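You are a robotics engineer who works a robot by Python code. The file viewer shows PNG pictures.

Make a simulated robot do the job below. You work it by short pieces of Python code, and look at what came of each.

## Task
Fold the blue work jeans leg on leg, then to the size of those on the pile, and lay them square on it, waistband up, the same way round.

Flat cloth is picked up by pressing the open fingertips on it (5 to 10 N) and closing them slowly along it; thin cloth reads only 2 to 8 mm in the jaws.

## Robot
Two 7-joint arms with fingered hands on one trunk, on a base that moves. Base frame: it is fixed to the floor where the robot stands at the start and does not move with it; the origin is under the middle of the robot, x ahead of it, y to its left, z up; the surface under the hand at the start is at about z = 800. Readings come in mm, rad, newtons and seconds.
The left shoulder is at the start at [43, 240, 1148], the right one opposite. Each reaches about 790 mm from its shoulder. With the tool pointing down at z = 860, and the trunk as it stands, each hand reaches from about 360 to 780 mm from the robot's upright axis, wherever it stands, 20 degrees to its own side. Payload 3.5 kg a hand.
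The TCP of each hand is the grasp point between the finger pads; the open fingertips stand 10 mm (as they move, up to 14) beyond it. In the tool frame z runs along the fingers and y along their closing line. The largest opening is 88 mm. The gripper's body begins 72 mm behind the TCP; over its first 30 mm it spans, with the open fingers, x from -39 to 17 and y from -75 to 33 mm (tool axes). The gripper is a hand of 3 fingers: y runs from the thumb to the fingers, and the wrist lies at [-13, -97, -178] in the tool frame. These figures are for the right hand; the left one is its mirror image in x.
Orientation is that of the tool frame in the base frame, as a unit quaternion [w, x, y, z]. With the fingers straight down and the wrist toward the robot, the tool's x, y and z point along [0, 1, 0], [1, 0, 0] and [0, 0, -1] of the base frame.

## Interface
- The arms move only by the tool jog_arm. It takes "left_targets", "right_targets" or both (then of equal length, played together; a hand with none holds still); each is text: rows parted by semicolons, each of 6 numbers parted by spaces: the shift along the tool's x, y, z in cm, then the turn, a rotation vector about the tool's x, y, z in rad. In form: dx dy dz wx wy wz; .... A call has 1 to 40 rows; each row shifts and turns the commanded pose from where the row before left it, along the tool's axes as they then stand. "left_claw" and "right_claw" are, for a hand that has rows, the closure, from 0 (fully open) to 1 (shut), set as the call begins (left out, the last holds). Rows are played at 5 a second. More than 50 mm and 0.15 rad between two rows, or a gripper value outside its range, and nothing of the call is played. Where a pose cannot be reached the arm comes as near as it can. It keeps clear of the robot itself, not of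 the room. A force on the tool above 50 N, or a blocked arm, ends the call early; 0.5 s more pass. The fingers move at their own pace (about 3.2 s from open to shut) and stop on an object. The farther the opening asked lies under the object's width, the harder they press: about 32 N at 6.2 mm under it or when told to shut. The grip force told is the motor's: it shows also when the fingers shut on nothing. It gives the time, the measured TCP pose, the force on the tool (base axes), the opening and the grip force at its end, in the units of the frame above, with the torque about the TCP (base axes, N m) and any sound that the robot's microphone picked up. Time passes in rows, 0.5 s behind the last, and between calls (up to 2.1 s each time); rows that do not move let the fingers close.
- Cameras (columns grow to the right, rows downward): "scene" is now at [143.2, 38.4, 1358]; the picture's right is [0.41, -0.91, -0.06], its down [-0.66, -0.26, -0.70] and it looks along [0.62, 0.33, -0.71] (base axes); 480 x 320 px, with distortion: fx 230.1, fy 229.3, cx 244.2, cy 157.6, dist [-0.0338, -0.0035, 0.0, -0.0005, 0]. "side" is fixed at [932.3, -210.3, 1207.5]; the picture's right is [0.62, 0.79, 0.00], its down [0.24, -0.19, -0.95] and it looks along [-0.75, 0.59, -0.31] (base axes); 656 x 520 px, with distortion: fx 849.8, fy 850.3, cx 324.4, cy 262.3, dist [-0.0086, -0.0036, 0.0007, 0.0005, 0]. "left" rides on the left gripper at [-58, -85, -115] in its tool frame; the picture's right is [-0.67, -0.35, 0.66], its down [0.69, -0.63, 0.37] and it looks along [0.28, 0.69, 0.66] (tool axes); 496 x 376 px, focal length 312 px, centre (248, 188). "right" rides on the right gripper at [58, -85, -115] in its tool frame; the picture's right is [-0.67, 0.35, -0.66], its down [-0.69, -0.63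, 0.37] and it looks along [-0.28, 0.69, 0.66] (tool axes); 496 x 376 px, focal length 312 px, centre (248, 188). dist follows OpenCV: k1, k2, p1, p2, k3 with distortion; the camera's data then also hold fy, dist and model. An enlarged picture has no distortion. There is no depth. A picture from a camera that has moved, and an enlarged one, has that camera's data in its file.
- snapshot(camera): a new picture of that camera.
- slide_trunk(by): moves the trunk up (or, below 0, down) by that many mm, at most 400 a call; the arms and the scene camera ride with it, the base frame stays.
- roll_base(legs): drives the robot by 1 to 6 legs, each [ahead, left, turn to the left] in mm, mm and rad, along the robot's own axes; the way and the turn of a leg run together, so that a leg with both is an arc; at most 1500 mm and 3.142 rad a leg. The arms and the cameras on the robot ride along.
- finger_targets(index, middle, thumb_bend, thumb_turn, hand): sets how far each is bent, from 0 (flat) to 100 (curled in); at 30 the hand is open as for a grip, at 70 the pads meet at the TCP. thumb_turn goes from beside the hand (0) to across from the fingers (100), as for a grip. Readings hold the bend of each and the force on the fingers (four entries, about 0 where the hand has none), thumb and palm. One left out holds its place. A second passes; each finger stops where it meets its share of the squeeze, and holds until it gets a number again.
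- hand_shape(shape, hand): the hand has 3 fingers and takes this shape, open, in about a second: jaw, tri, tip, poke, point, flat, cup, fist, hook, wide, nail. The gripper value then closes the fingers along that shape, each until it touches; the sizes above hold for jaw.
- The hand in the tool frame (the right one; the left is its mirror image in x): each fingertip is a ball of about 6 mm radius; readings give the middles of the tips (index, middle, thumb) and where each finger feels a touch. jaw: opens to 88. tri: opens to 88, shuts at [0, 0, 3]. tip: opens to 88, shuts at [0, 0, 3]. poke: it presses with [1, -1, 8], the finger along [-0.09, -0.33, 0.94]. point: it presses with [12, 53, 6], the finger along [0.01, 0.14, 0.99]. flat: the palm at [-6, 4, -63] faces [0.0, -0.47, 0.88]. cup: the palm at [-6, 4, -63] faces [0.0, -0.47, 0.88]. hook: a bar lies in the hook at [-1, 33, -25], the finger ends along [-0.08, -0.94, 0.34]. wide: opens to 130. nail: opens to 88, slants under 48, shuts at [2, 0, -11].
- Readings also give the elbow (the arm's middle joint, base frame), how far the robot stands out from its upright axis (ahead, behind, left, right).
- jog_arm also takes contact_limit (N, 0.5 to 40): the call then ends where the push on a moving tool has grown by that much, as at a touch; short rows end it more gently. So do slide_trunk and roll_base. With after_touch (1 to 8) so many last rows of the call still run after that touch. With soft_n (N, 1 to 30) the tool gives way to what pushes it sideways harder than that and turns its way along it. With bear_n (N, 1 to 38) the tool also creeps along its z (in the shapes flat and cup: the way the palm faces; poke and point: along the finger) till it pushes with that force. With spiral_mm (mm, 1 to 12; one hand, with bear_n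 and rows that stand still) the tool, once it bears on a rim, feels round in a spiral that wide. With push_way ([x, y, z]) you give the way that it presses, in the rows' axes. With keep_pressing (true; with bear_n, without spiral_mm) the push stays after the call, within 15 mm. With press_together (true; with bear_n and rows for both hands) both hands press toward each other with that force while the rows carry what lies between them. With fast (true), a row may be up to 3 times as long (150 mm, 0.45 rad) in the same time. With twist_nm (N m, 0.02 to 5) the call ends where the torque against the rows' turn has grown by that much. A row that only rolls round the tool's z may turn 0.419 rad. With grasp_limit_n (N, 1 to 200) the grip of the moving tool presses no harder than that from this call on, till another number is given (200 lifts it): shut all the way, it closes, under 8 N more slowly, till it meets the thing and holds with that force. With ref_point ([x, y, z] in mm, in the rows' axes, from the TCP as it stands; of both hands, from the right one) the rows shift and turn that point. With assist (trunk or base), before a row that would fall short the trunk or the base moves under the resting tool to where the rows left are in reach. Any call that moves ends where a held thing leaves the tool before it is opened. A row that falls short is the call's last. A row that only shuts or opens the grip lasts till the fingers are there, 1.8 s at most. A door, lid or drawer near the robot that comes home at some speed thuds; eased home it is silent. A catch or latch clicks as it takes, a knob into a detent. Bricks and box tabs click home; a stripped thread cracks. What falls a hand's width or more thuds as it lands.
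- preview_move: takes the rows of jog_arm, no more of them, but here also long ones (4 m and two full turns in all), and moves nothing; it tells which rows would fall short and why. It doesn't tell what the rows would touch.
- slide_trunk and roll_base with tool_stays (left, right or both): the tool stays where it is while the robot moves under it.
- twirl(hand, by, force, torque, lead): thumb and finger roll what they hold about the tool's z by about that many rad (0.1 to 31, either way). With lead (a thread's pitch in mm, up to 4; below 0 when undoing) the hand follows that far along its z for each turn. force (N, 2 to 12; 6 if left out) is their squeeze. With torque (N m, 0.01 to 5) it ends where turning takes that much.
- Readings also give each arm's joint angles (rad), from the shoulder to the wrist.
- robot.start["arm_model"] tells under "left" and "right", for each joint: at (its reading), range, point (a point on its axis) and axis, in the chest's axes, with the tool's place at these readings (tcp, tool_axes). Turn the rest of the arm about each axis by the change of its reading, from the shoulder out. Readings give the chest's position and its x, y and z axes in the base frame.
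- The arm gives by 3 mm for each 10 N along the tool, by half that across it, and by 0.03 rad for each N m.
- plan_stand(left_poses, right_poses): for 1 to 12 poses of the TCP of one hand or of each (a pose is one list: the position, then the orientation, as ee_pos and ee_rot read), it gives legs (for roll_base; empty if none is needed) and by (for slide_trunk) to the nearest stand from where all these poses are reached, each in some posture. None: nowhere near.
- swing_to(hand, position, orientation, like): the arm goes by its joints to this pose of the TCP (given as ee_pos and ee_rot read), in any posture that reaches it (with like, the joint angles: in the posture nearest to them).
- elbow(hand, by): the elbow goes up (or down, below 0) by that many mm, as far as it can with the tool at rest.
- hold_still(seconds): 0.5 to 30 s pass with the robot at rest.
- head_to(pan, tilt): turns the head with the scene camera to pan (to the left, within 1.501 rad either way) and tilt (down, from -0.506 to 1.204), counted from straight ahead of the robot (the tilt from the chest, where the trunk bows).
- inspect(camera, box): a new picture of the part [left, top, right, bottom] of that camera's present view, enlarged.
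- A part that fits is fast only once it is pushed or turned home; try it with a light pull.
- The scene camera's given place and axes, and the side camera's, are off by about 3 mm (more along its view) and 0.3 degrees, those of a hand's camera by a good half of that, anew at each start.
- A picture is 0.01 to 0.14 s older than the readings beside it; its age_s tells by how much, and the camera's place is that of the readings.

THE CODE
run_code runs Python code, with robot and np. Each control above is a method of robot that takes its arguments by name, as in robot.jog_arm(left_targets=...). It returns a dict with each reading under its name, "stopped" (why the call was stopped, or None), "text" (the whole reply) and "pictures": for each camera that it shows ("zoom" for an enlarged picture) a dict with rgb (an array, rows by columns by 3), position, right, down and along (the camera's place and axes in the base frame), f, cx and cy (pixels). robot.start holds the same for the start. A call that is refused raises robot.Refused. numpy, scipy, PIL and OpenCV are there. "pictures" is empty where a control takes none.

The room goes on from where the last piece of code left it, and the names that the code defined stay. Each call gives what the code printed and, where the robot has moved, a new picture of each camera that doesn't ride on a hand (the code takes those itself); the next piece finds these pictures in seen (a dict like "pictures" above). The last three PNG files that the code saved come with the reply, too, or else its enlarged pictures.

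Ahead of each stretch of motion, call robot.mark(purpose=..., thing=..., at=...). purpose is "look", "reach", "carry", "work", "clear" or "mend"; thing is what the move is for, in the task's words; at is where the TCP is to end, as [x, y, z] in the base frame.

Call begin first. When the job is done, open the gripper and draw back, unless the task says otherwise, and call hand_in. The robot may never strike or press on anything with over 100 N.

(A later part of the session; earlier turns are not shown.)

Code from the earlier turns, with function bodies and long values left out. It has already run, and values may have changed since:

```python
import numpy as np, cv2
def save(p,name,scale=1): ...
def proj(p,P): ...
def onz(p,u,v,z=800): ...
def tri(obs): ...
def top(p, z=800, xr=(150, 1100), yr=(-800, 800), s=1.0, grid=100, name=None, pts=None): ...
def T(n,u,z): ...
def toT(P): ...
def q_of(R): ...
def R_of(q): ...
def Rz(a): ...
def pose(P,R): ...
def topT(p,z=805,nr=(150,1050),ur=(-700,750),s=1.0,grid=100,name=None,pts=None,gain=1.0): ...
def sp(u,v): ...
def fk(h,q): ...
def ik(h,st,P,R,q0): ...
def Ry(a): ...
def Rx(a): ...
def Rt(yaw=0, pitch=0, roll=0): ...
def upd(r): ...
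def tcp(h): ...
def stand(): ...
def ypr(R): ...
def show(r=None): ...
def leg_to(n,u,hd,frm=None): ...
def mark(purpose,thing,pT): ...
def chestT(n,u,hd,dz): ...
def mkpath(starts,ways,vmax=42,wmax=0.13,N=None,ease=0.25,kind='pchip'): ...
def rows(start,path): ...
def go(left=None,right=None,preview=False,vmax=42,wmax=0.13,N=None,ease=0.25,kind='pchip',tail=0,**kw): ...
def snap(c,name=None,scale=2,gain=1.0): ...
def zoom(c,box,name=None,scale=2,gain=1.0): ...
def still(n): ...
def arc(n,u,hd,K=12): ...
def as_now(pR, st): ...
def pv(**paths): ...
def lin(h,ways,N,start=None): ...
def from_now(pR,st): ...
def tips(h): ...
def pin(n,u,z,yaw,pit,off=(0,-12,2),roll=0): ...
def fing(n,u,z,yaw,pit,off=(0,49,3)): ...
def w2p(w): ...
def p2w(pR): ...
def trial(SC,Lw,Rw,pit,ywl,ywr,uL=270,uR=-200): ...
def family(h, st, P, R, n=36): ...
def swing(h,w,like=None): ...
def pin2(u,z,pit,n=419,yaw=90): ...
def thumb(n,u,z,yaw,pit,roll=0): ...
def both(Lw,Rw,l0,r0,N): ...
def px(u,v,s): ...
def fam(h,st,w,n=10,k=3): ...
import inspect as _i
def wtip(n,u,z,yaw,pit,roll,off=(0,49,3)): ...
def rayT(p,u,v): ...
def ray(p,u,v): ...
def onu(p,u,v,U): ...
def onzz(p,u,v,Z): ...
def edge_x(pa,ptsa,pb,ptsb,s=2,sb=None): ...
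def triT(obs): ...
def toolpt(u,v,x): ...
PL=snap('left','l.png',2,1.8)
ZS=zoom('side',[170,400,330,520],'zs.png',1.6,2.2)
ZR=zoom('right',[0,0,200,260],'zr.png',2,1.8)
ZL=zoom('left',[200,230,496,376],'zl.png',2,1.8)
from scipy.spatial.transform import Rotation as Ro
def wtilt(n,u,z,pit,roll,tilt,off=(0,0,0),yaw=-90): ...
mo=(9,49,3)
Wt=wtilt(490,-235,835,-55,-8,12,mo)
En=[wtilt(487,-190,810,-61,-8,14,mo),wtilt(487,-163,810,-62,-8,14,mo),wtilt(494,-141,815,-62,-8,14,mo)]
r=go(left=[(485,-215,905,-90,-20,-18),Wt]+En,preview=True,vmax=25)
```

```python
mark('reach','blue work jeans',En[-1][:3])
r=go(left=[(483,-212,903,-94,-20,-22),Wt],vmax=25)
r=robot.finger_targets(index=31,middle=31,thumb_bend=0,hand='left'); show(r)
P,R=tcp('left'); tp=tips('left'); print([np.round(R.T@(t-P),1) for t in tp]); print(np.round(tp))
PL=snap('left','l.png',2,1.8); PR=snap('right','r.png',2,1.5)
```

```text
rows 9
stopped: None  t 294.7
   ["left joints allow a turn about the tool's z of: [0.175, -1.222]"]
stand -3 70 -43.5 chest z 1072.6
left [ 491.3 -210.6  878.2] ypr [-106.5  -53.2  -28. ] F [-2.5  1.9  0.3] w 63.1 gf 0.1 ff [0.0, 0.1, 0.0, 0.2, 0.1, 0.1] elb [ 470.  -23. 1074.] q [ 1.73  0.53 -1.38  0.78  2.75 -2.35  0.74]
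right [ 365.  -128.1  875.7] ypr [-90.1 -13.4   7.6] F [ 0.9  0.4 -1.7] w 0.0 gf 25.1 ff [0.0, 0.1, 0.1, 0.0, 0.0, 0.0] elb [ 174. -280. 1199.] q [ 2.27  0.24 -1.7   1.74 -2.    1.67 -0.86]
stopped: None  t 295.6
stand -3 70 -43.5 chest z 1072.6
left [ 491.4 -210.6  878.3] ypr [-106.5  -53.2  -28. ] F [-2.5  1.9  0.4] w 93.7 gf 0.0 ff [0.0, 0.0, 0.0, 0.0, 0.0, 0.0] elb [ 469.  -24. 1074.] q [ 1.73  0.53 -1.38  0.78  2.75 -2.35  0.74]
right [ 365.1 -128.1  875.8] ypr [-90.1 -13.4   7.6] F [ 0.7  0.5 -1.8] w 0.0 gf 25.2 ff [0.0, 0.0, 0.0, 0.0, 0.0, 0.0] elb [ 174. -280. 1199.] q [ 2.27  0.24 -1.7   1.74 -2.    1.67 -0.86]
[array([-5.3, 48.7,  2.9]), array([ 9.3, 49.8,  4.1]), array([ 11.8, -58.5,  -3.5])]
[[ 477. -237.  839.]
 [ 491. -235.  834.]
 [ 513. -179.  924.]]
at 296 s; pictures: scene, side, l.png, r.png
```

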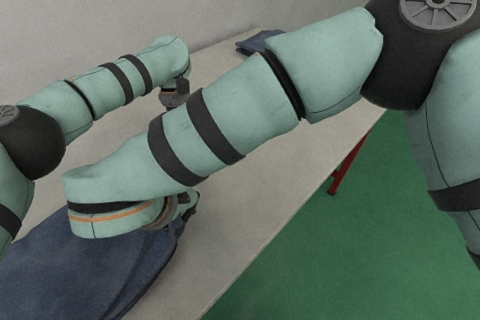

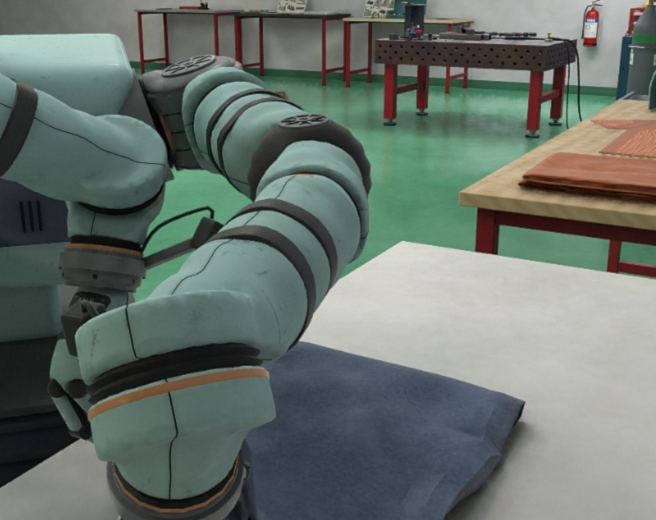

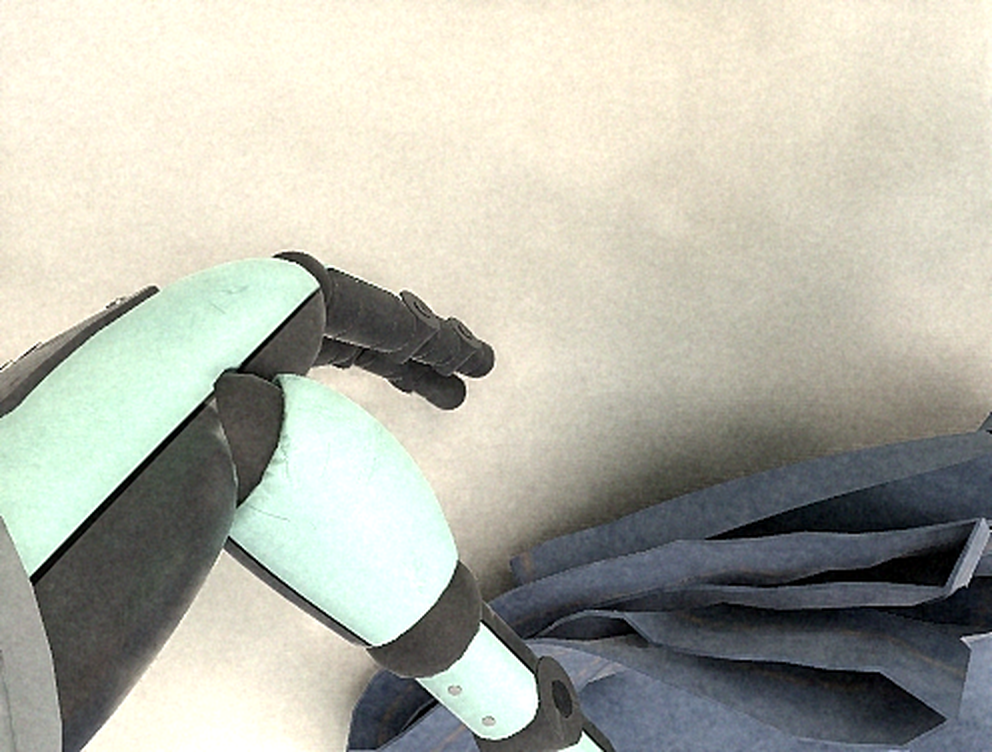

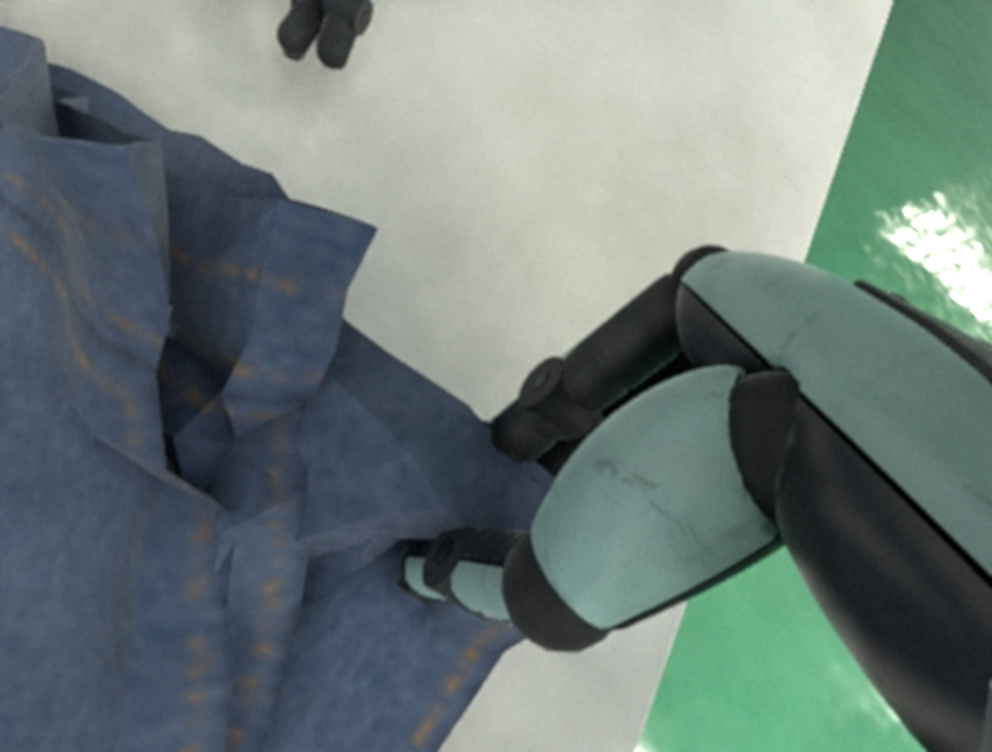

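```python
print('top corner',triT([(PL,*px(945,720,2)),(PR,*px(160,142,2))]))
print('top layer'); edge_x(PR,[(130,143),(58,135),(45,42),(0,28)],PL,[(420,752),(540,640),(580,650),(660,675),(760,710),(860,740),(900,745),(945,720)])
print('layer3'); edge_x(PR,[(120,130),(58,102),(85,100)],PL,[(540,635),(620,615),(660,650),(880,672),(945,720)])
print('knee corner',[np.round(onzz(PL,*px(510,562,2),Z)) for Z in (805,812)])
print('knee',[np.round(onu(PL,*px(a,b,2),U)) for a,b,U in [(600,522,-168),(700,490,-165),(790,462,-162)]])
ZL=zoom('left',[160,230,496,376],'zl.png',2,2.0)
```

```text
top corner (array([ 456., -129.,  914.]), np.float64(9.6))
top layer
(130, 143) err 2.5 [ 457. -126.  913.] [945. 720.]
(58, 135) err 0.0 [ 465. -122.  909.] [912. 738.]
(45, 42) err 0.0 [ 496. -148.  882.] [684. 683.]
(0, 28) err 0.3 [ 529. -163.  846.] [526. 653.]
layer3
(120, 130) err 0.0 [ 458. -128.  913.] [936. 713.]
(58, 102) err 0.0 [ 497. -150.  861.] [646. 638.]
(85, 100) err 0.0 [ 483. -144.  881.] [731. 657.]
knee corner [array([ 521., -171.,  805.]), array([ 519., -174.,  812.])]
knee [array([ 486., -168.,  824.]), array([ 456., -165.,  847.]), array([ 434., -162.,  864.])]
at 296 s; pictures: zl.png
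```

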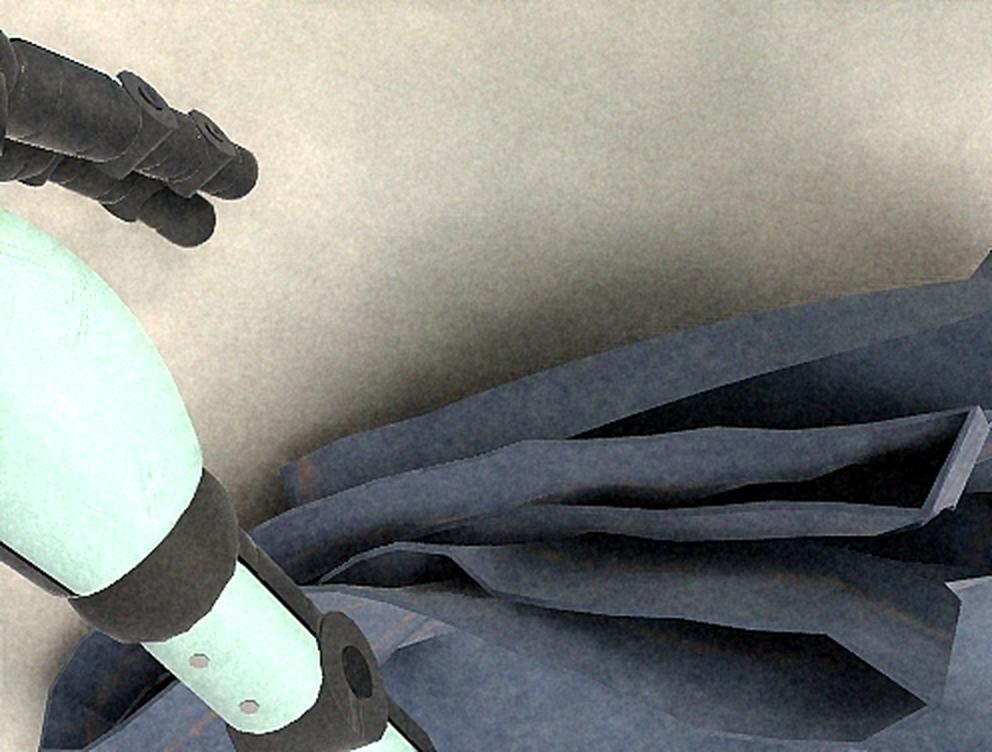

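```python
En=[wtilt(485,-192,811,-61,-8,14,mo),wtilt(485,-165,810,-62,-8,14,mo),wtilt(494,-143,815,-62,-8,14,mo)]
r=go(left=En,vmax=14)
P,R=tcp('left'); tp=tips('left'); print([np.round(R.T@(t-P),1) for t in tp]); print(np.round(tp))
PL=snap('left','l.png',2,1.8); PR=snap('right','r.png',2,1.5)
```

```text
rows 8
stopped: None  t 298.1
   ["left joints allow a turn about the tool's z of: [0.0, -1.571]"]
stand -3 70 -43.5 chest z 1072.6
left [ 495.8 -123.4  861.6] ypr [-114.8  -59.   -36.6] F [-3.3  1.9  0.1] w 98.9 gf 0.1 ff [0.1, 0.0, 0.0, 0.1, 0.0, 0.0] elb [ 512.   46. 1071.] q [ 1.65  0.79 -1.44  1.16  2.82 -2.35  0.84]
right [ 364.9 -128.   875.9] ypr [-90.1 -13.3   7.7] F [ 0.3  0.5 -1.3] w 0.2 gf 25.1 ff [0.0, 0.0, 0.1, 0.1, 0.0, 0.0] elb [ 174. -280. 1200.] q [ 2.27  0.24 -1.7   1.74 -2.    1.67 -0.86]
[array([-5.3, 48.7,  2.9]), array([ 8.4, 49.2,  4.1]), array([ 11.7, -63. ,  -7.4])]
[[ 480. -144.  820.]
 [ 492. -142.  815.]
 [ 522.  -99.  915.]]
at 299 s; pictures: scene, side, l.png, r.png
```

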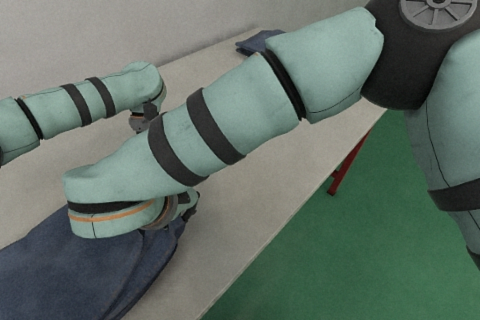

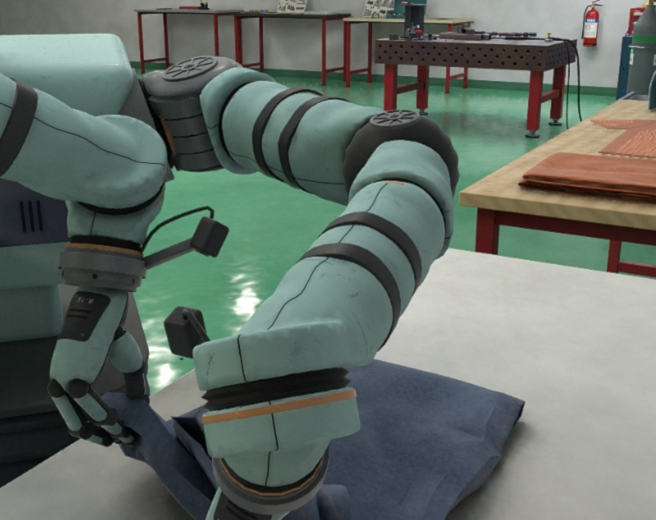

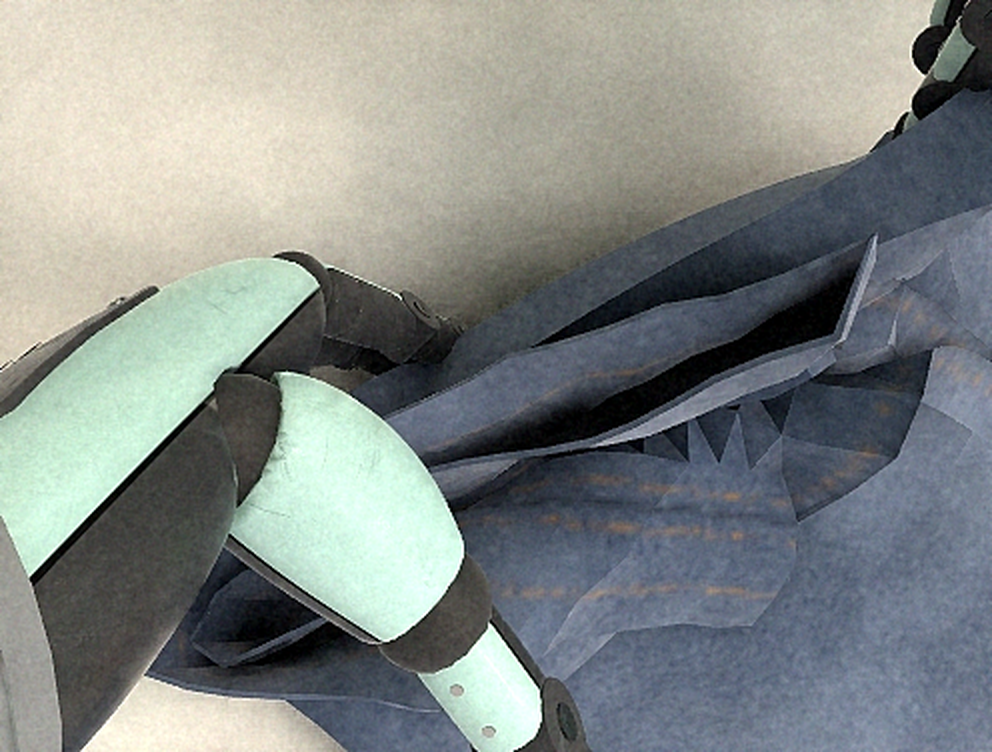

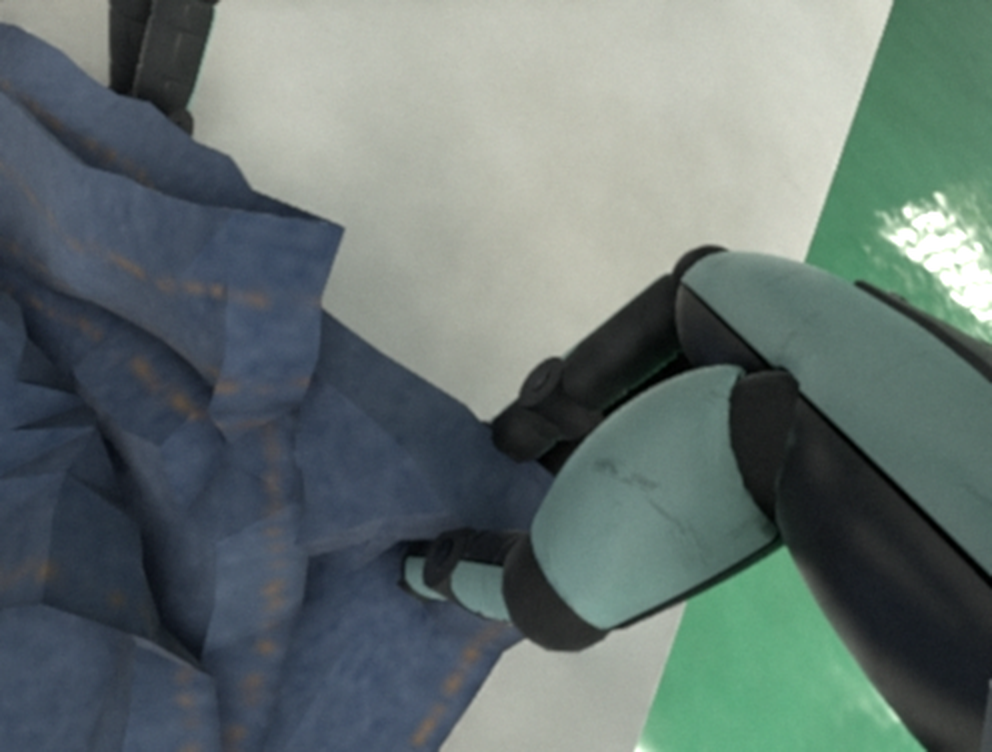

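```python
mark('mend','blue work jeans',(356,-140,823))
r=go(right=[(361,-134,848,-90,-7,8),(356,-140,823,-90,0,8)],vmax=14)
r=robot.finger_targets(index=20,middle=20,hand='right'); show(r)
P,R=tcp('right'); tp=tips('right'); print([np.round(R.T@(t-P),1) for t in tp]); print(np.round(tp))
PL=snap('left','l.png',2,1.8); PR=snap('right','r.png',2,1.5); ZS=zoom('side',[40,380,400,520],'zs.png',1.6,2.0)
```

```text
rows 5
stopped: None  t 300.3
   ["right joints allow a turn about the tool's z of: [4.189, -1.396]"]
stand -3 70 -43.5 chest z 1072.6
left [ 495.6 -123.5  861.5] ypr [-114.8  -59.1  -36.8] F [-1.9  2.1 -0.8] w 99.3 gf 0.1 ff [0.0, 0.0, 0.0, 0.0, 0.0, 0.0] elb [ 512.   46. 1071.] q [ 1.65  0.79 -1.44  1.16  2.82 -2.35  0.84]
right [ 356. -140.  824.] ypr [-90.3  -0.2   8.5] F [1.9 1.6 2.9] w 0.0 gf 24.8 ff [0.0, 0.1, 0.1, 0.1, 0.1, 0.0] elb [ 197. -254. 1155.] q [ 2.17  0.09 -1.78  1.71 -2.28  1.89 -0.83]
stopped: None  t 301.7
stand -3 70 -43.5 chest z 1072.5
left [ 495.8 -123.8  861.7] ypr [-114.6  -59.   -36.5] F [-1.3  1.4 -0.4] w 99.3 gf 0.1 ff [0.0, 0.0, 0.0, 0.1, 0.0, 0.0] elb [ 512.   46. 1071.] q [ 1.65  0.79 -1.44  1.16  2.82 -2.35  0.84]
right [ 356.  -139.7  823.4] ypr [-90.3  -0.2   8.3] F [2.3 2.4 0.8] w 18.9 gf 0.1 ff [0.0, 0.0, 0.0, 0.0, 0.0, 0.1] elb [ 197. -254. 1155.] q [ 2.17  0.09 -1.78  1.7  -2.28  1.89 -0.83]
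[array([ 4.8, 40. ,  4.2]), array([-9.2, 45.1,  8. ]), array([ 3.1,  8.6, -8.3])]
[[ 361. -180.  820.]
 [ 348. -185.  814.]
 [ 358. -148.  832.]]
at 303 s; pictures: scene, side, l.png, r.png, zs.png
```

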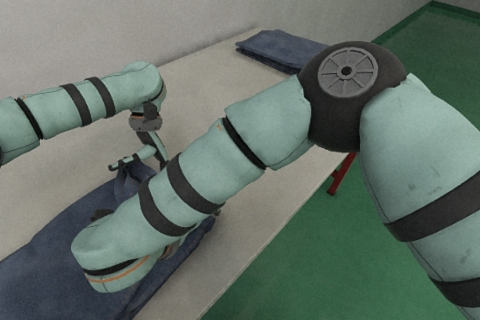

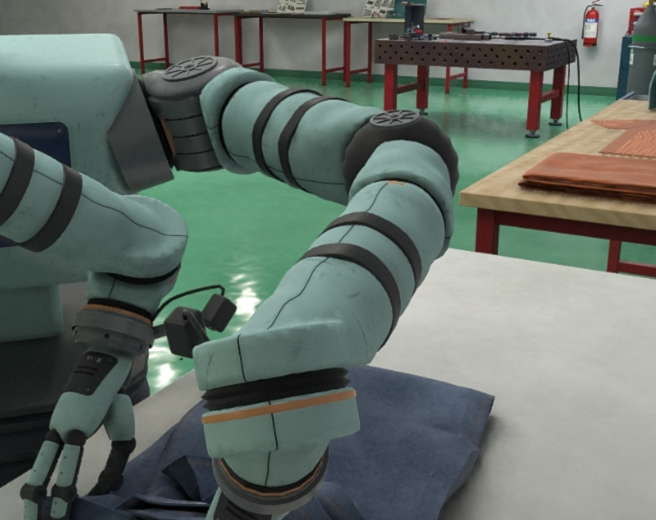

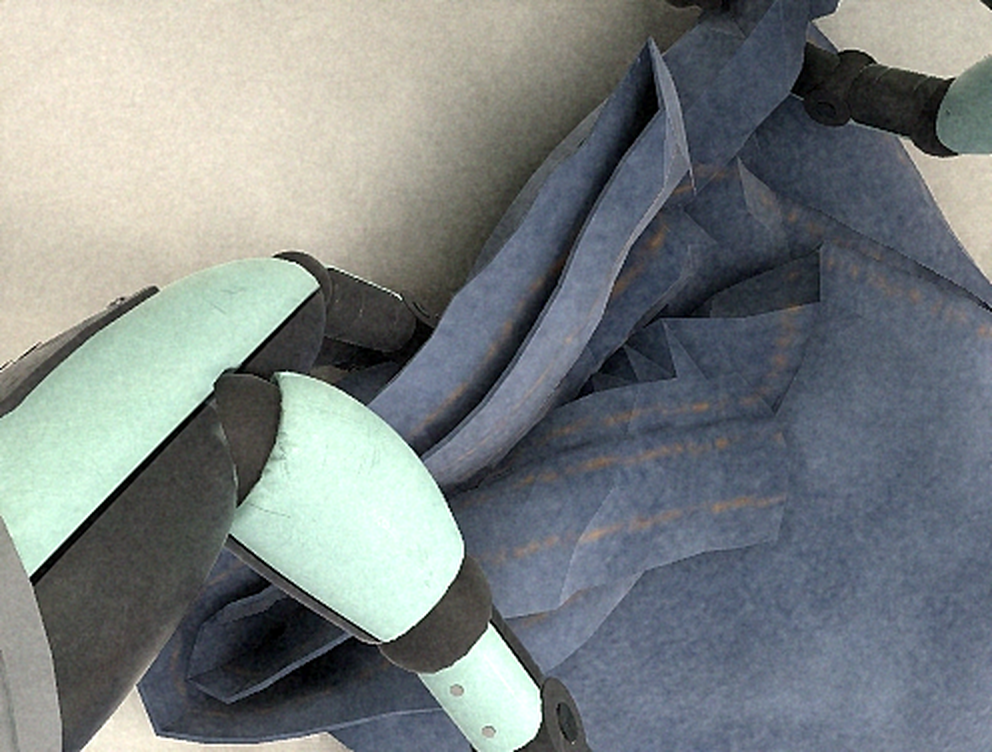

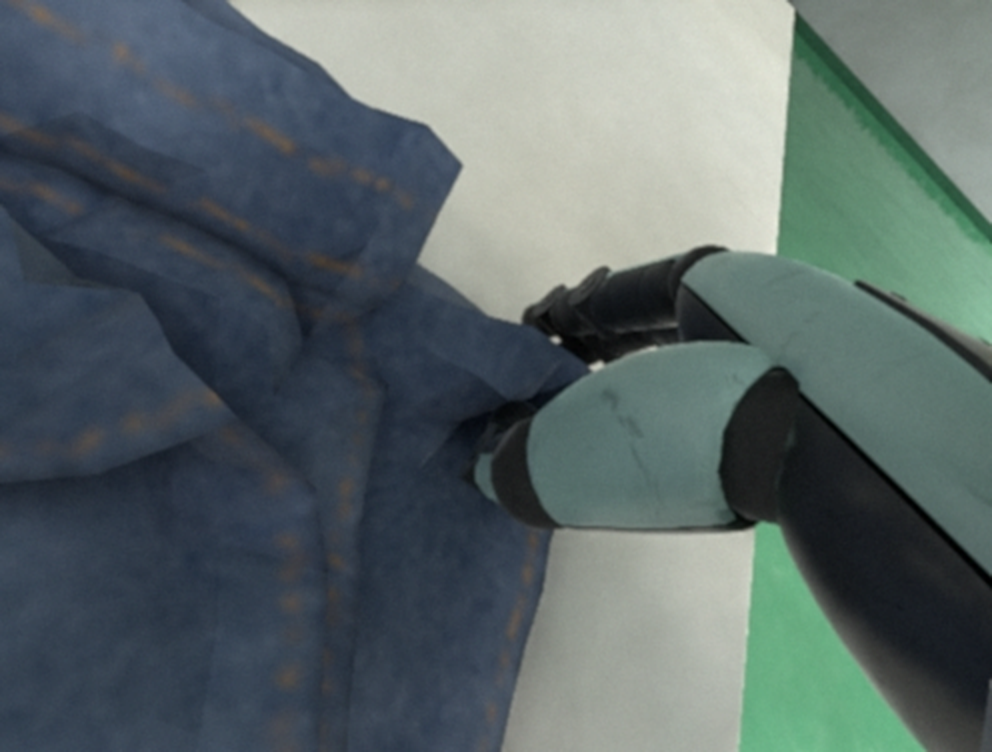

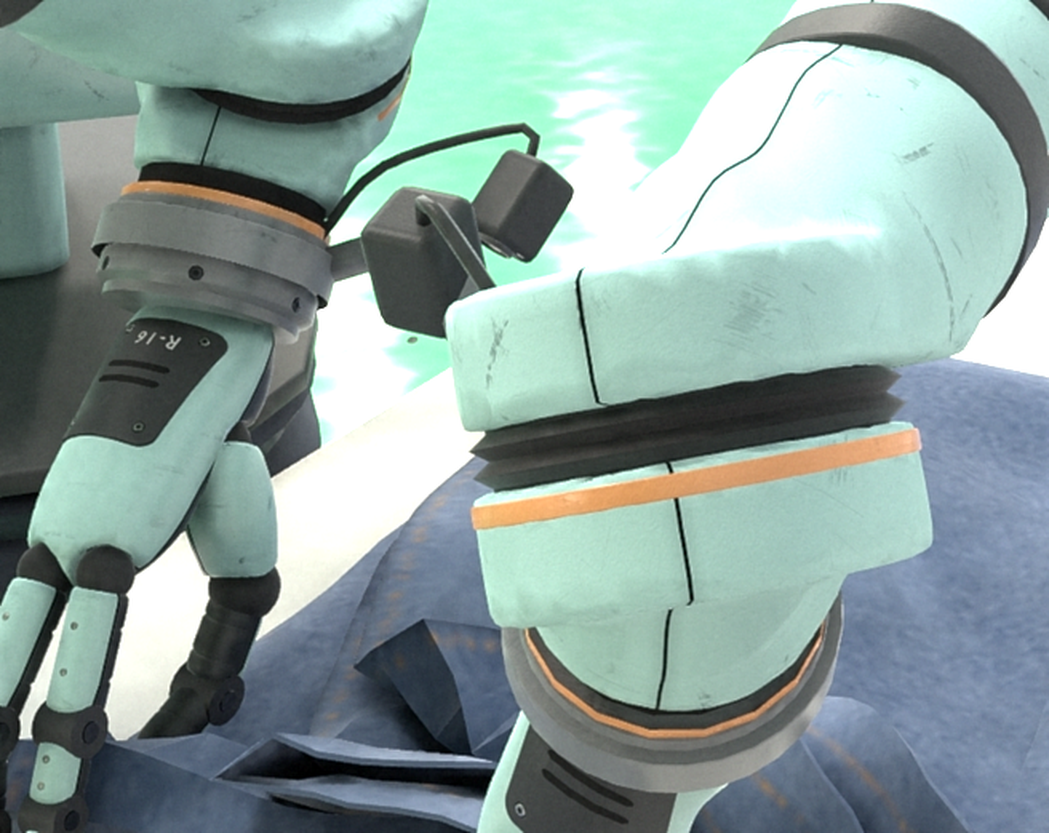

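```python
r=robot.finger_targets(thumb_bend=63,hand='right'); show(r)
P,R=tcp('right'); tp=tips('right'); print([np.round(R.T@(t-P),1) for t in tp]); print(np.round(tp))
PL=snap('left','l.png',2,1.8); PR=snap('right','r.png',2,1.8); ZC=zoom('scene',[80,130,260,270],'zc.png',2,1.8)
print('flap corner',triT([(PL,*px(777,540,2)),(ZC,*px(0,0,2))]) if 0 else [np.round(onzz(PL,*px(777,540,2),Z)) for Z in (835,845,855)])
```

```text
stopped: None  t 303.9
stand -3 70 -43.5 chest z 1072.5
left [ 495.7 -123.9  861.6] ypr [-114.8  -59.   -36.6] F [-1.4  1.5 -0.6] w 99.3 gf 0.0 ff [0.0, 0.0, 0.0, 0.0, 0.1, 0.1] elb [ 512.   46. 1071.] q [ 1.65  0.79 -1.44  1.16  2.82 -2.35  0.84]
right [ 355.7 -140.2  823.6] ypr [-90.3  -0.2   8.5] F [ 1.4 -0.2  1.2] w 58.7 gf 0.1 ff [0.1, 0.0, 0.0, 0.0, 0.0, 0.0] elb [ 197. -254. 1155.] q [ 2.18  0.09 -1.78  1.7  -2.28  1.89 -0.83]
[array([ 7. , 61.8, -4.7]), array([-10.2,  64.8,   0.4]), array([ -2.1, -10. ,   0.7])]
[[ 362. -202.  829.]
 [ 345. -205.  821.]
 [ 354. -130.  823.]]
flap corner [array([451., -37., 835.]), array([454., -47., 845.]), array([456., -56., 855.])]
at 304 s; pictures: scene, side, l.png, r.png, zc.png
```

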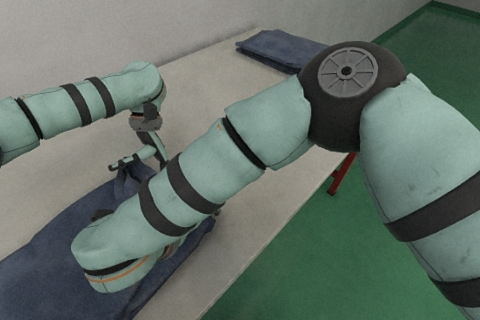

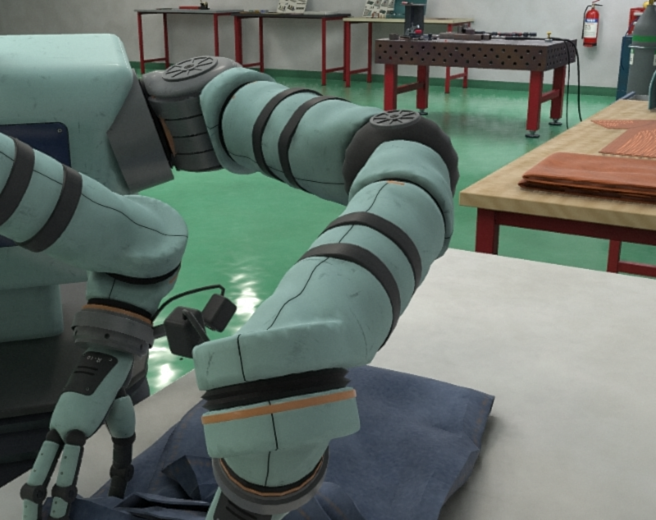

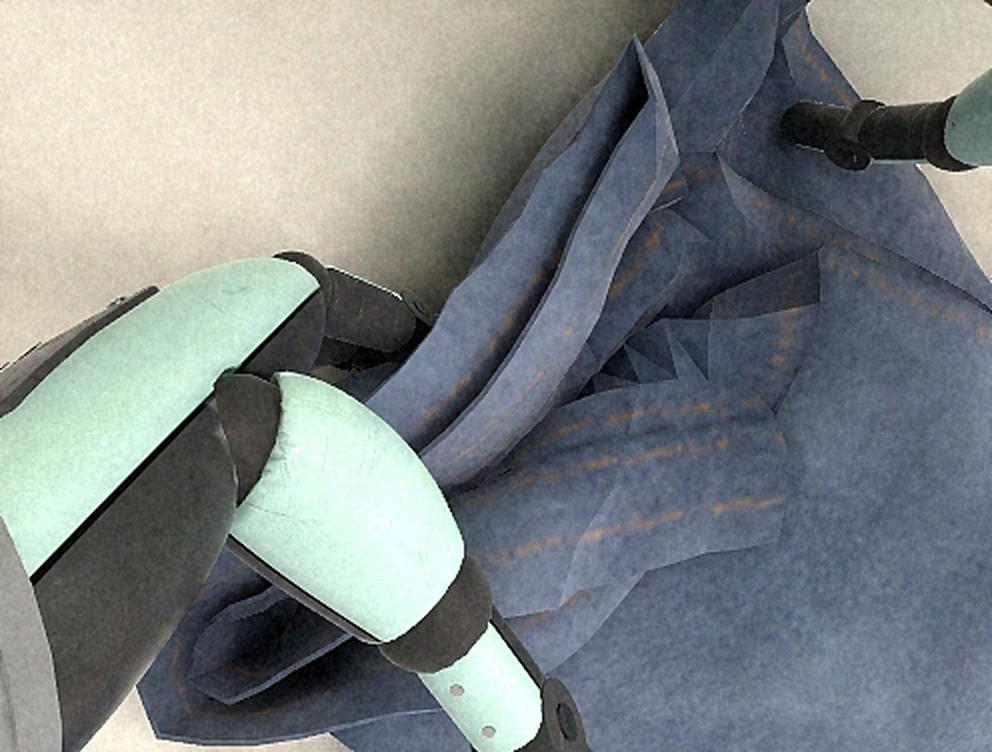

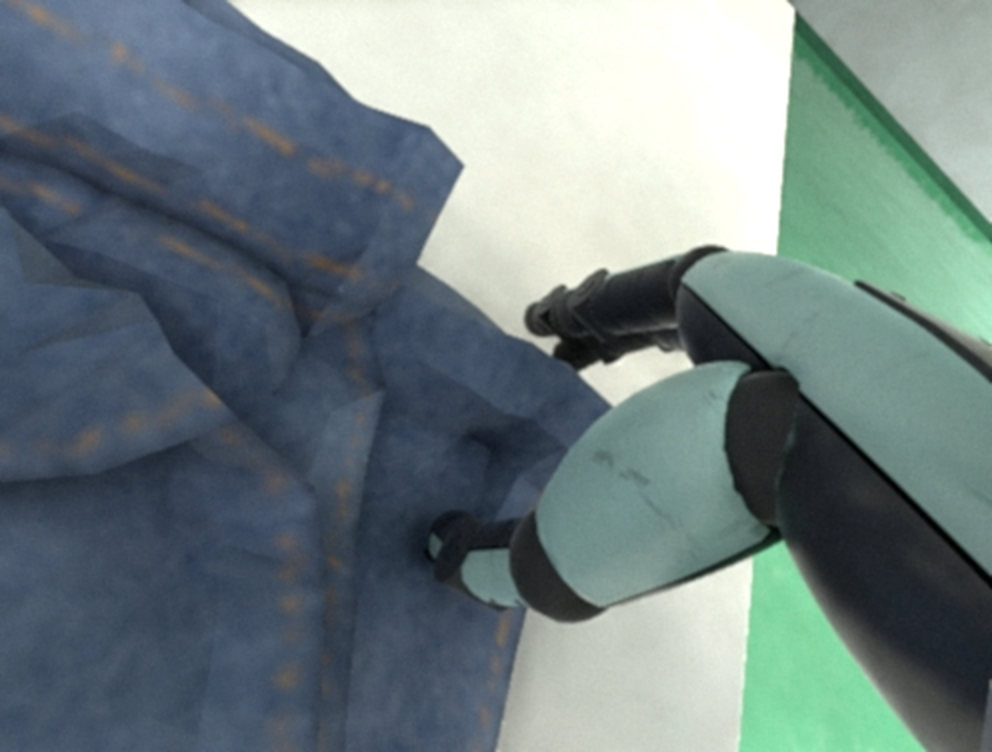

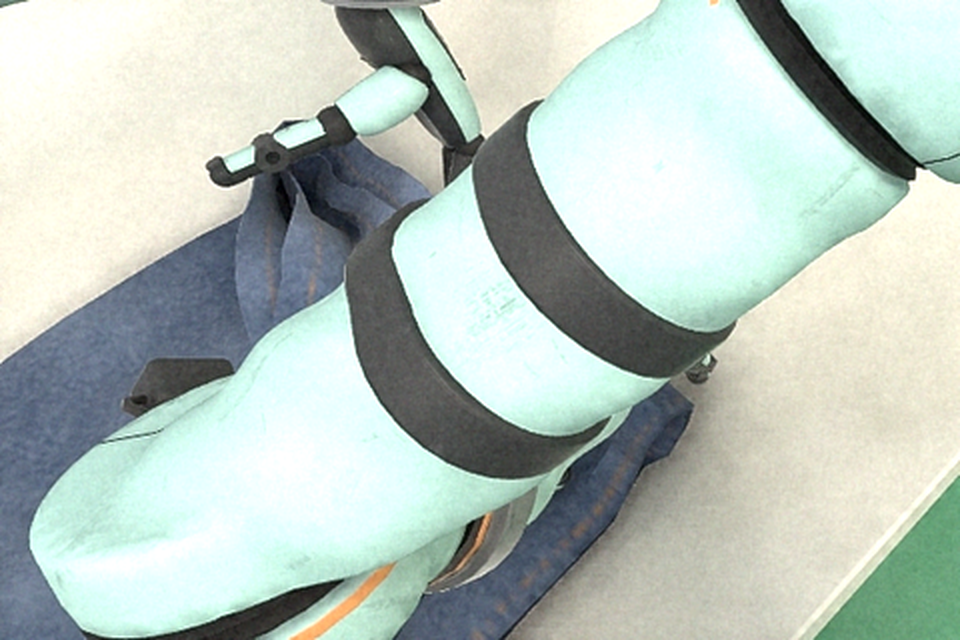

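```python
ZS=zoom('side',[240,440,420,520],'zs.png',1.6,2.2)
l4=[(155,735),(230,745),(350,730),(435,710),(550,665),(600,620),(640,572),(777,540)]
print('layer4'); edge_x(ZC,[(262,172),(240,220),(235,280),(248,335)],PL,l4)
print('layer3'); edge_x(ZC,[(297,200),(282,250),(278,310)],PL,[(230,700),(340,632),(500,617),(555,610),(640,572),(777,540)])
print('side pt',triT([(PL,*px(775,413,2)),(PR,*px(100,473,2))]),triT([(PL,*px(820,303,2)),(PR,*px(228,425,2))]),triT([(PL,*px(820,250,2)),(PR,*px(228,425,2))]))
print('low corner',triT([(PL,*px(635,35,2)),(PR,*px(430,125,2))]),triT([(PL,*px(648,95,2)),(PR,*px(463,165,2))]))
toffR=(-2.1,-10,0.7); foffR=(7,62,-4.7)
def tryS(yaw,roll,pits,pts):
    W=[wtip(*p,yaw,pi,roll,toffR) for p,pi in zip(pts,pits)]
    for w in W:
        P,R=w2p(w); print(np.round(w),'finger',np.round(P+R@np.array(foffR)),'cam',np.round(P+R@np.array([58,-85,-115])))
    return W
up=[(362,-120,870,-95,5,12),(420,-60,895,-105,12,22)]
W=tryS(-108,25,[18,20,20,20,18,12,5],[(478,-14,862),(482,-24,834),(474,-55,834),(463,-85,838),(450,-120,846),(438,-155,853),(428,-185,858)])
r=go(right=up+W,preview=True,vmax=25); print(r['text'][:600])
```

```text
layer4
(262, 172) err 0.0 [ 545. -111.  877.] [431. 711.]
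(240, 220) err 0.1 [548. -91. 854.] [462. 699.]
(235, 280) err 0.0 [523. -74. 847.] [561. 655.]
(248, 335) err 0.1 [501. -64. 834.] [618. 598.]
layer3
(297, 200) err 0.0 [ 511. -114.  884.] [544. 611.]
(282, 250) err 0.1 [507. -96. 865.] [577. 600.]
(278, 310) err 0.0 [480. -80. 863.] [686. 561.]
side pt (array([422., -86., 847.]), np.float64(40.3)) (array([ 405., -103.,  856.]), np.float64(2.3)) (array([ 401., -109.,  852.]), np.float64(19.6))
low corner (array([ 415., -186.,  867.]), np.float64(4.8)) (array([ 410., -177.,  865.]), np.float64(14.1))
[ 477.  -23.  867. -108.   18.   25.] finger [463. -78. 893.] cam [518.  90. 963.]
[ 481.  -33.  839. -108.   20.   25.] finger [468. -87. 867.] cam [523.  84. 931.]
[ 473.  -64.  839. -108.   20.   25.] finger [ 460. -118.  867.] cam [515.  53. 931.]
[ 462.  -94.  843. -108.   20.   25.] finger [ 449. -148.  871.] cam [504.  23. 935.]
[ 449. -129.  851. -108.   18.   25.] finger [ 435. -184.  877.] cam [490. -16. 947.]
[ 437. -164.  857. -108.   12.   25.] finger [ 422. -222.  877.] cam [474. -61. 965.]
[ 426. -195.  860. -108.    5.   25.] finger [ 412. -254.  873.] cam [ 460. -105.  981.]
rows 23
right hand would fall short: row 5, 6, 7, 8, 9, 10, 11, 12 (row 5: the arm would meet the robot's body; short by 7.0 mm and 0.017 rad; another posture of the arm reaches the last pose; with assist the robot looks for a place from which the rows are in reach)
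right fingertips at the last pose, as now bent (base frame): [[479.0, -75.0, 872.0], [466.0, -79.0, 862.0], [467.0, -2.0, 858.0]]
right hand would fall short: row 5, 6, 7, 8, 9, 10, 11, 12 (row 5: the arm would meet the robot's body; short by 7.0 mm and 0.017 rad; another posture of the arm reaches the last pose; with assist the robot looks for a place from which the rows are in reach)
right fingertips at the last pose, as now bent (base frame): [[479.0, -75.0, 872.0], [466.0, -79.0, 862.0], [467.0, -2.0, 858.0]]
at 304 s; pictures: scene, side, zs.png
```

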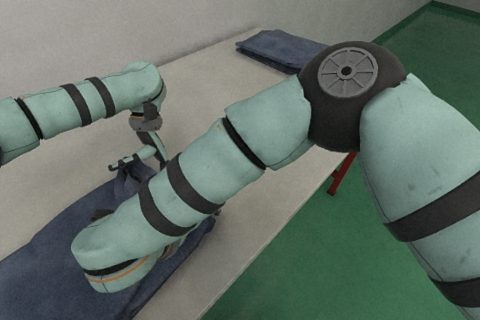

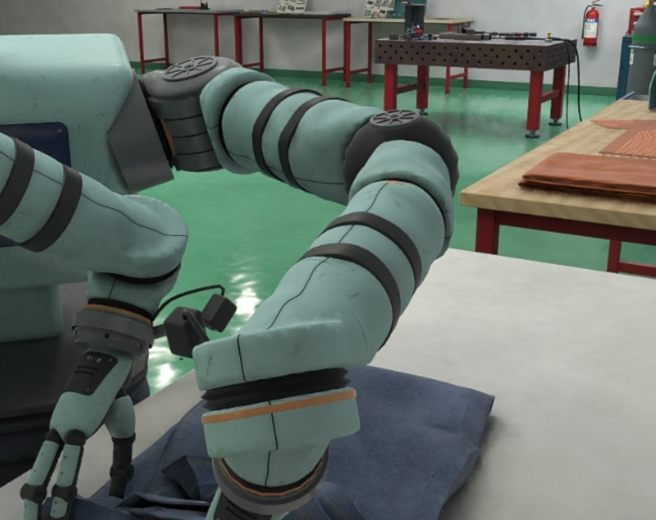

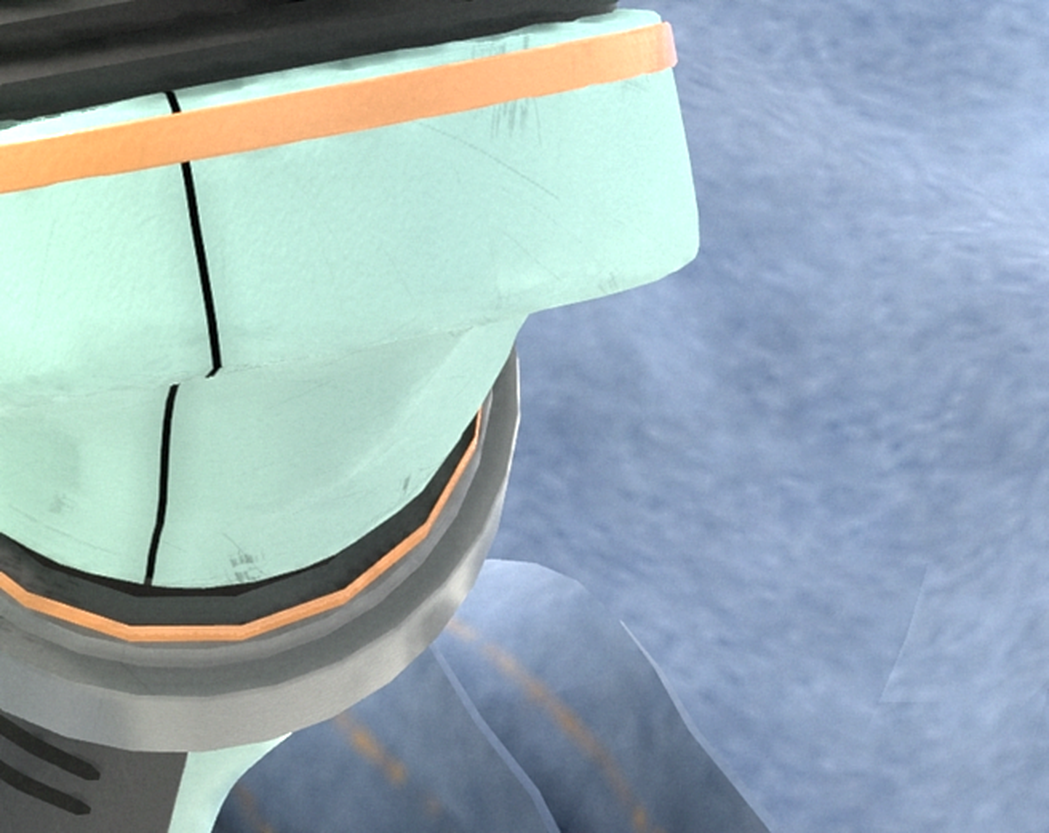

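```python
pts=[(470,-18,862),(473,-28,834),(468,-58,834),(460,-88,838),(450,-122,846),(441,-157,853),(433,-190,858)]
for yaw,roll,pm in [(-90,40,8),(-90,30,5),(-100,35,10),(-80,40,5),(-100,45,5),(-90,25,0)]:
    W=[wtip(*p,yaw,pi,roll,toffR) for p,pi in zip(pts,[pm,pm,pm,pm,pm,pm-4,pm-8])]
    up=[(360,-122,868,-90,2,14),(415,-62,892,(yaw-90)/2,pm*0.7,roll*0.8)]
    r=go(right=up+W,preview=True,vmax=25); print(yaw,roll,pm,r['text'][:260].split('\n')[0])
```

```text
rows 22
right hand would fall short: row 6, 7, 8, 9, 10, 11 (row 6: the arm would meet the robot's body; short by 12.0 mm and 0.052 rad; another posture of the arm reaches the last pose; with assist the robot looks for a place from which the rows are in reach)
right fingertips at the last pose, as now bent (base frame): [[505.0, -72.0, 867.0], [496.0, -77.0, 853.0], [473.0, -5.0, 858.0]]
-90 40 8 right hand would fall short: row 6, 7, 8, 9, 10, 11 (row 6: the arm would meet the robot's body; short by 12.0 mm and 0.052 rad; another posture of the arm reaches the last pose; with assist the robot looks for a place from which the rows are in reach)
rows 22
right hand would fall short: row 6, 7, 8, 9, 10, 11 (row 6: the arm would meet the robot's body; short by 12.0 mm and 0.017 rad; another posture of the arm reaches the last pose; with assist the robot looks for a place from which the rows are in reach)
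right fingertips at the last pose, as now bent (base frame): [[507.0, -71.0, 863.0], [496.0, -78.0, 851.0], [473.0, -5.0, 858.0]]
-90 30 5 right hand would fall short: row 6, 7, 8, 9, 10, 11 (row 6: the arm would meet the robot's body; short by 12.0 mm and 0.017 rad; another posture of the arm reaches the last pose; with assist the robot looks for a place from which the rows are in reach)
rows 22
right hand would fall short: row 6, 7, 8, 9, 10, 11 (row 6: the arm would meet the robot's body; short by 23.0 mm and 0.07 rad; another posture of the arm reaches the last pose; with assist the robot looks for a place from which the rows are in reach)
right fingertips at the last pose, as now bent (base frame): [[494.0, -75.0, 869.0], [483.0, -81.0, 856.0], [473.0, -5.0, 857.0]]
-100 35 10 right hand would fall short: row 6, 7, 8, 9, 10, 11 (row 6: the arm would meet the robot's body; short by 23.0 mm and 0.07 rad; another posture of the arm reaches the last pose; with assist the robot looks for a place from which the rows are in reach)
rows 22
right hand would fall short: row 6, 7, 8, 9, 10, 11 (row 6: the arm would meet the robot's body; short by 12.0 mm and 0.052 rad; another posture of the arm reaches the last pose; with assist the robot looks for a place from which the rows are in reach)
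right fingertips at the last pose, as now bent (base frame): [[517.0, -65.0, 863.0], [508.0, -72.0, 849.0], [473.0, -5.0, 858.0]]
-80 40 5 right hand would fall short: row 6, 7, 8, 9, 10, 11 (row 6: the arm would meet the robot's body; short by 12.0 mm and 0.052 rad; another posture of the arm reaches the last pose; with assist the robot looks for a place from which the rows are in reach)
rows 22
right hand would fall short: row 6, 7, 8, 9, 10, 11 (row 6: the arm would meet the robot's body; short by 10.0 mm and 0.052 rad; another posture of the arm reaches the last pose; with assist the robot looks for a place from which the rows are in reach)
right fingertips at the last pose, as now bent (base frame): [[493.0, -77.0, 864.0], [484.0, -80.0, 849.0], [473.0, -5.0, 858.0]]
-100 45 5 right hand would fall short: row 6, 7, 8, 9, 10, 11 (row 6: the arm would meet the robot's body; short by 10.0 mm and 0.052 rad; another posture of the arm reaches the last pose; with assist the robot looks for a place from which the rows are in reach)
rows 22
right hand would fall short: row 6, 8, 9, 10, 11 (row 6: the arm would meet the robot's body; short by 10.0 mm and 0.017 rad; another posture of the arm reaches the last pose; with assist the robot looks for a place from which the rows are in reach)
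right fingertips at the last pose, as now bent (base frame): [[508.0, -71.0, 856.0], [495.0, -77.0, 845.0], [473.0, -5.0, 858.0]]
-90 25 0 right hand would fall short: row 6, 8, 9, 10, 11 (row 6: the arm would meet the robot's body; short by 10.0 mm and 0.017 rad; another posture of the arm reaches the last pose; with assist the robot looks for a place from which the rows are in reach)
at 304 s; pictures: scene, side
```

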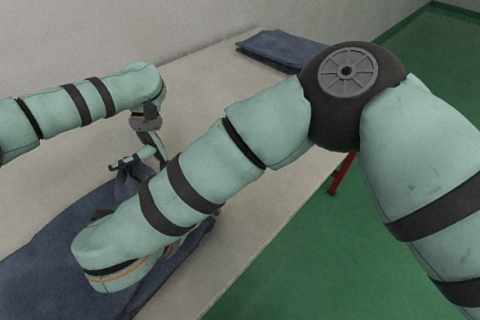

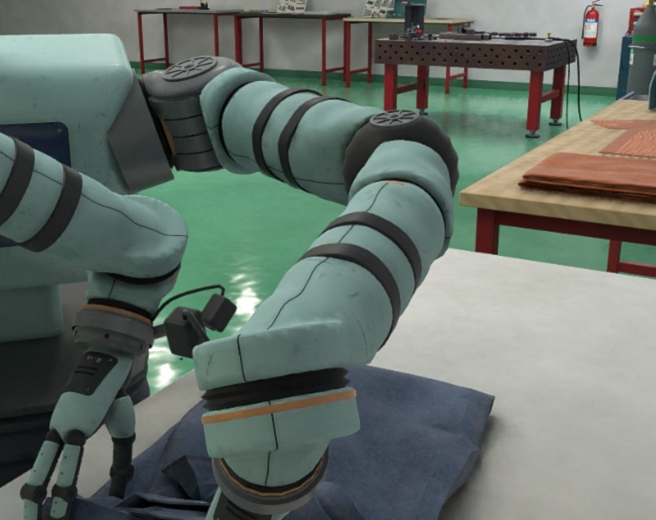

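```python
pts=[(468,-20,858),(471,-30,834),(467,-58,834),(460,-88,838),(450,-122,846),(441,-157,853),(433,-190,858)]
res={}
for yaw,roll,pm in [(-90,40,25),(-90,45,20),(-85,35,30),(-95,45,28),(-80,50,15),(-75,40,20)]:
    W=[wtip(*p,yaw,pi,roll,toffR) for p,pi in zip(pts,[pm,pm,pm,pm,pm-3,pm-8,pm-14])]
    up=[(358,-124,862,-90,6,18),(410,-70,882,(yaw-90)/2,pm*0.85,roll*0.9)]
    Rw=lin('right',up+W,26); r=pv(right=Rw)
    P,R=w2p(W[1]); res[(yaw,roll,pm)]=(up,W)
    t=r if isinstance(r,str) else (r['text'] if r else '')
    print(yaw,roll,pm,'wrist',np.round(P+R@np.array([-13,-97,-178])),'cam',np.round(P+R@np.array([58,-85,-115])),'body',np.round(P+R@np.array([-39,-75,-72])))
```

```text
right hand would fall short: row 5, 6, 7, 8, 9, 10, 11, 12, 13, 14, 15 (row 5: the arm would meet the robot's body; short by 8.0 mm and 0.052 rad; another posture of the arm reaches the last pose; with assist the robot looks for a place from which the rows are in reach)
-90 40 25 wrist [348. 104. 915.] cam [443.  92. 918.] body [396.  42. 836.]
right hand would fall short: row 5, 6, 7, 8, 9, 10, 11, 12, 13, 14, 15 (row 5: the arm would meet the robot's body; short by 8.0 mm and 0.07 rad; another posture of the arm reaches the last pose; with assist the robot looks for a place from which the rows are in reach)
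-90 45 20 wrist [337.  92. 916.] cam [432.  83. 925.] body [394.  40. 836.]
right hand would fall short: row 5, 6, 7, 8, 9, 10, 11, 12, 13, 14, 15 (row 5: the arm would meet the robot's body; short by 8.0 mm and 0.052 rad; another posture of the arm reaches the last pose; with assist the robot looks for a place from which the rows are in reach)
-85 35 30 wrist [347. 105. 912.] cam [443.  98. 908.] body [393.  39. 835.]
right hand would fall short: row 5, 6, 7, 8, 9, 10, 11, 12, 13, 14, 15, 16 (row 5: the arm would meet the robot's body; short by 7.0 mm and 0.07 rad; another posture of the arm reaches the last pose; with assist the robot looks for a place from which the rows are in reach)
-95 45 28 wrist [349. 114. 898.] cam [443.  98. 909.] body [400.  46. 826.]
right hand would fall short: row 6, 7, 8, 9, 10, 11, 12, 13, 14, 15, 16 (row 6: the arm would meet the robot's body; short by 7.0 mm and 0.052 rad; another posture of the arm reaches the last pose; with assist the robot looks for a place from which the rows are in reach)
-80 50 15 wrist [310.  55. 914.] cam [404.  63. 931.] body [381.  23. 835.]
right hand would fall short: row 5, 6, 7, 8, 9, 10, 11, 12, 13, 14 (row 5: the arm would meet the robot's body; short by 7.0 mm and 0.052 rad; another posture of the arm reaches the last pose; with assist the robot looks for a place from which the rows are in reach)
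-75 40 20 wrist [319.  60. 926.] cam [414.  73. 928.] body [380.  20. 842.]
at 304 s; pictures: scene, side
```

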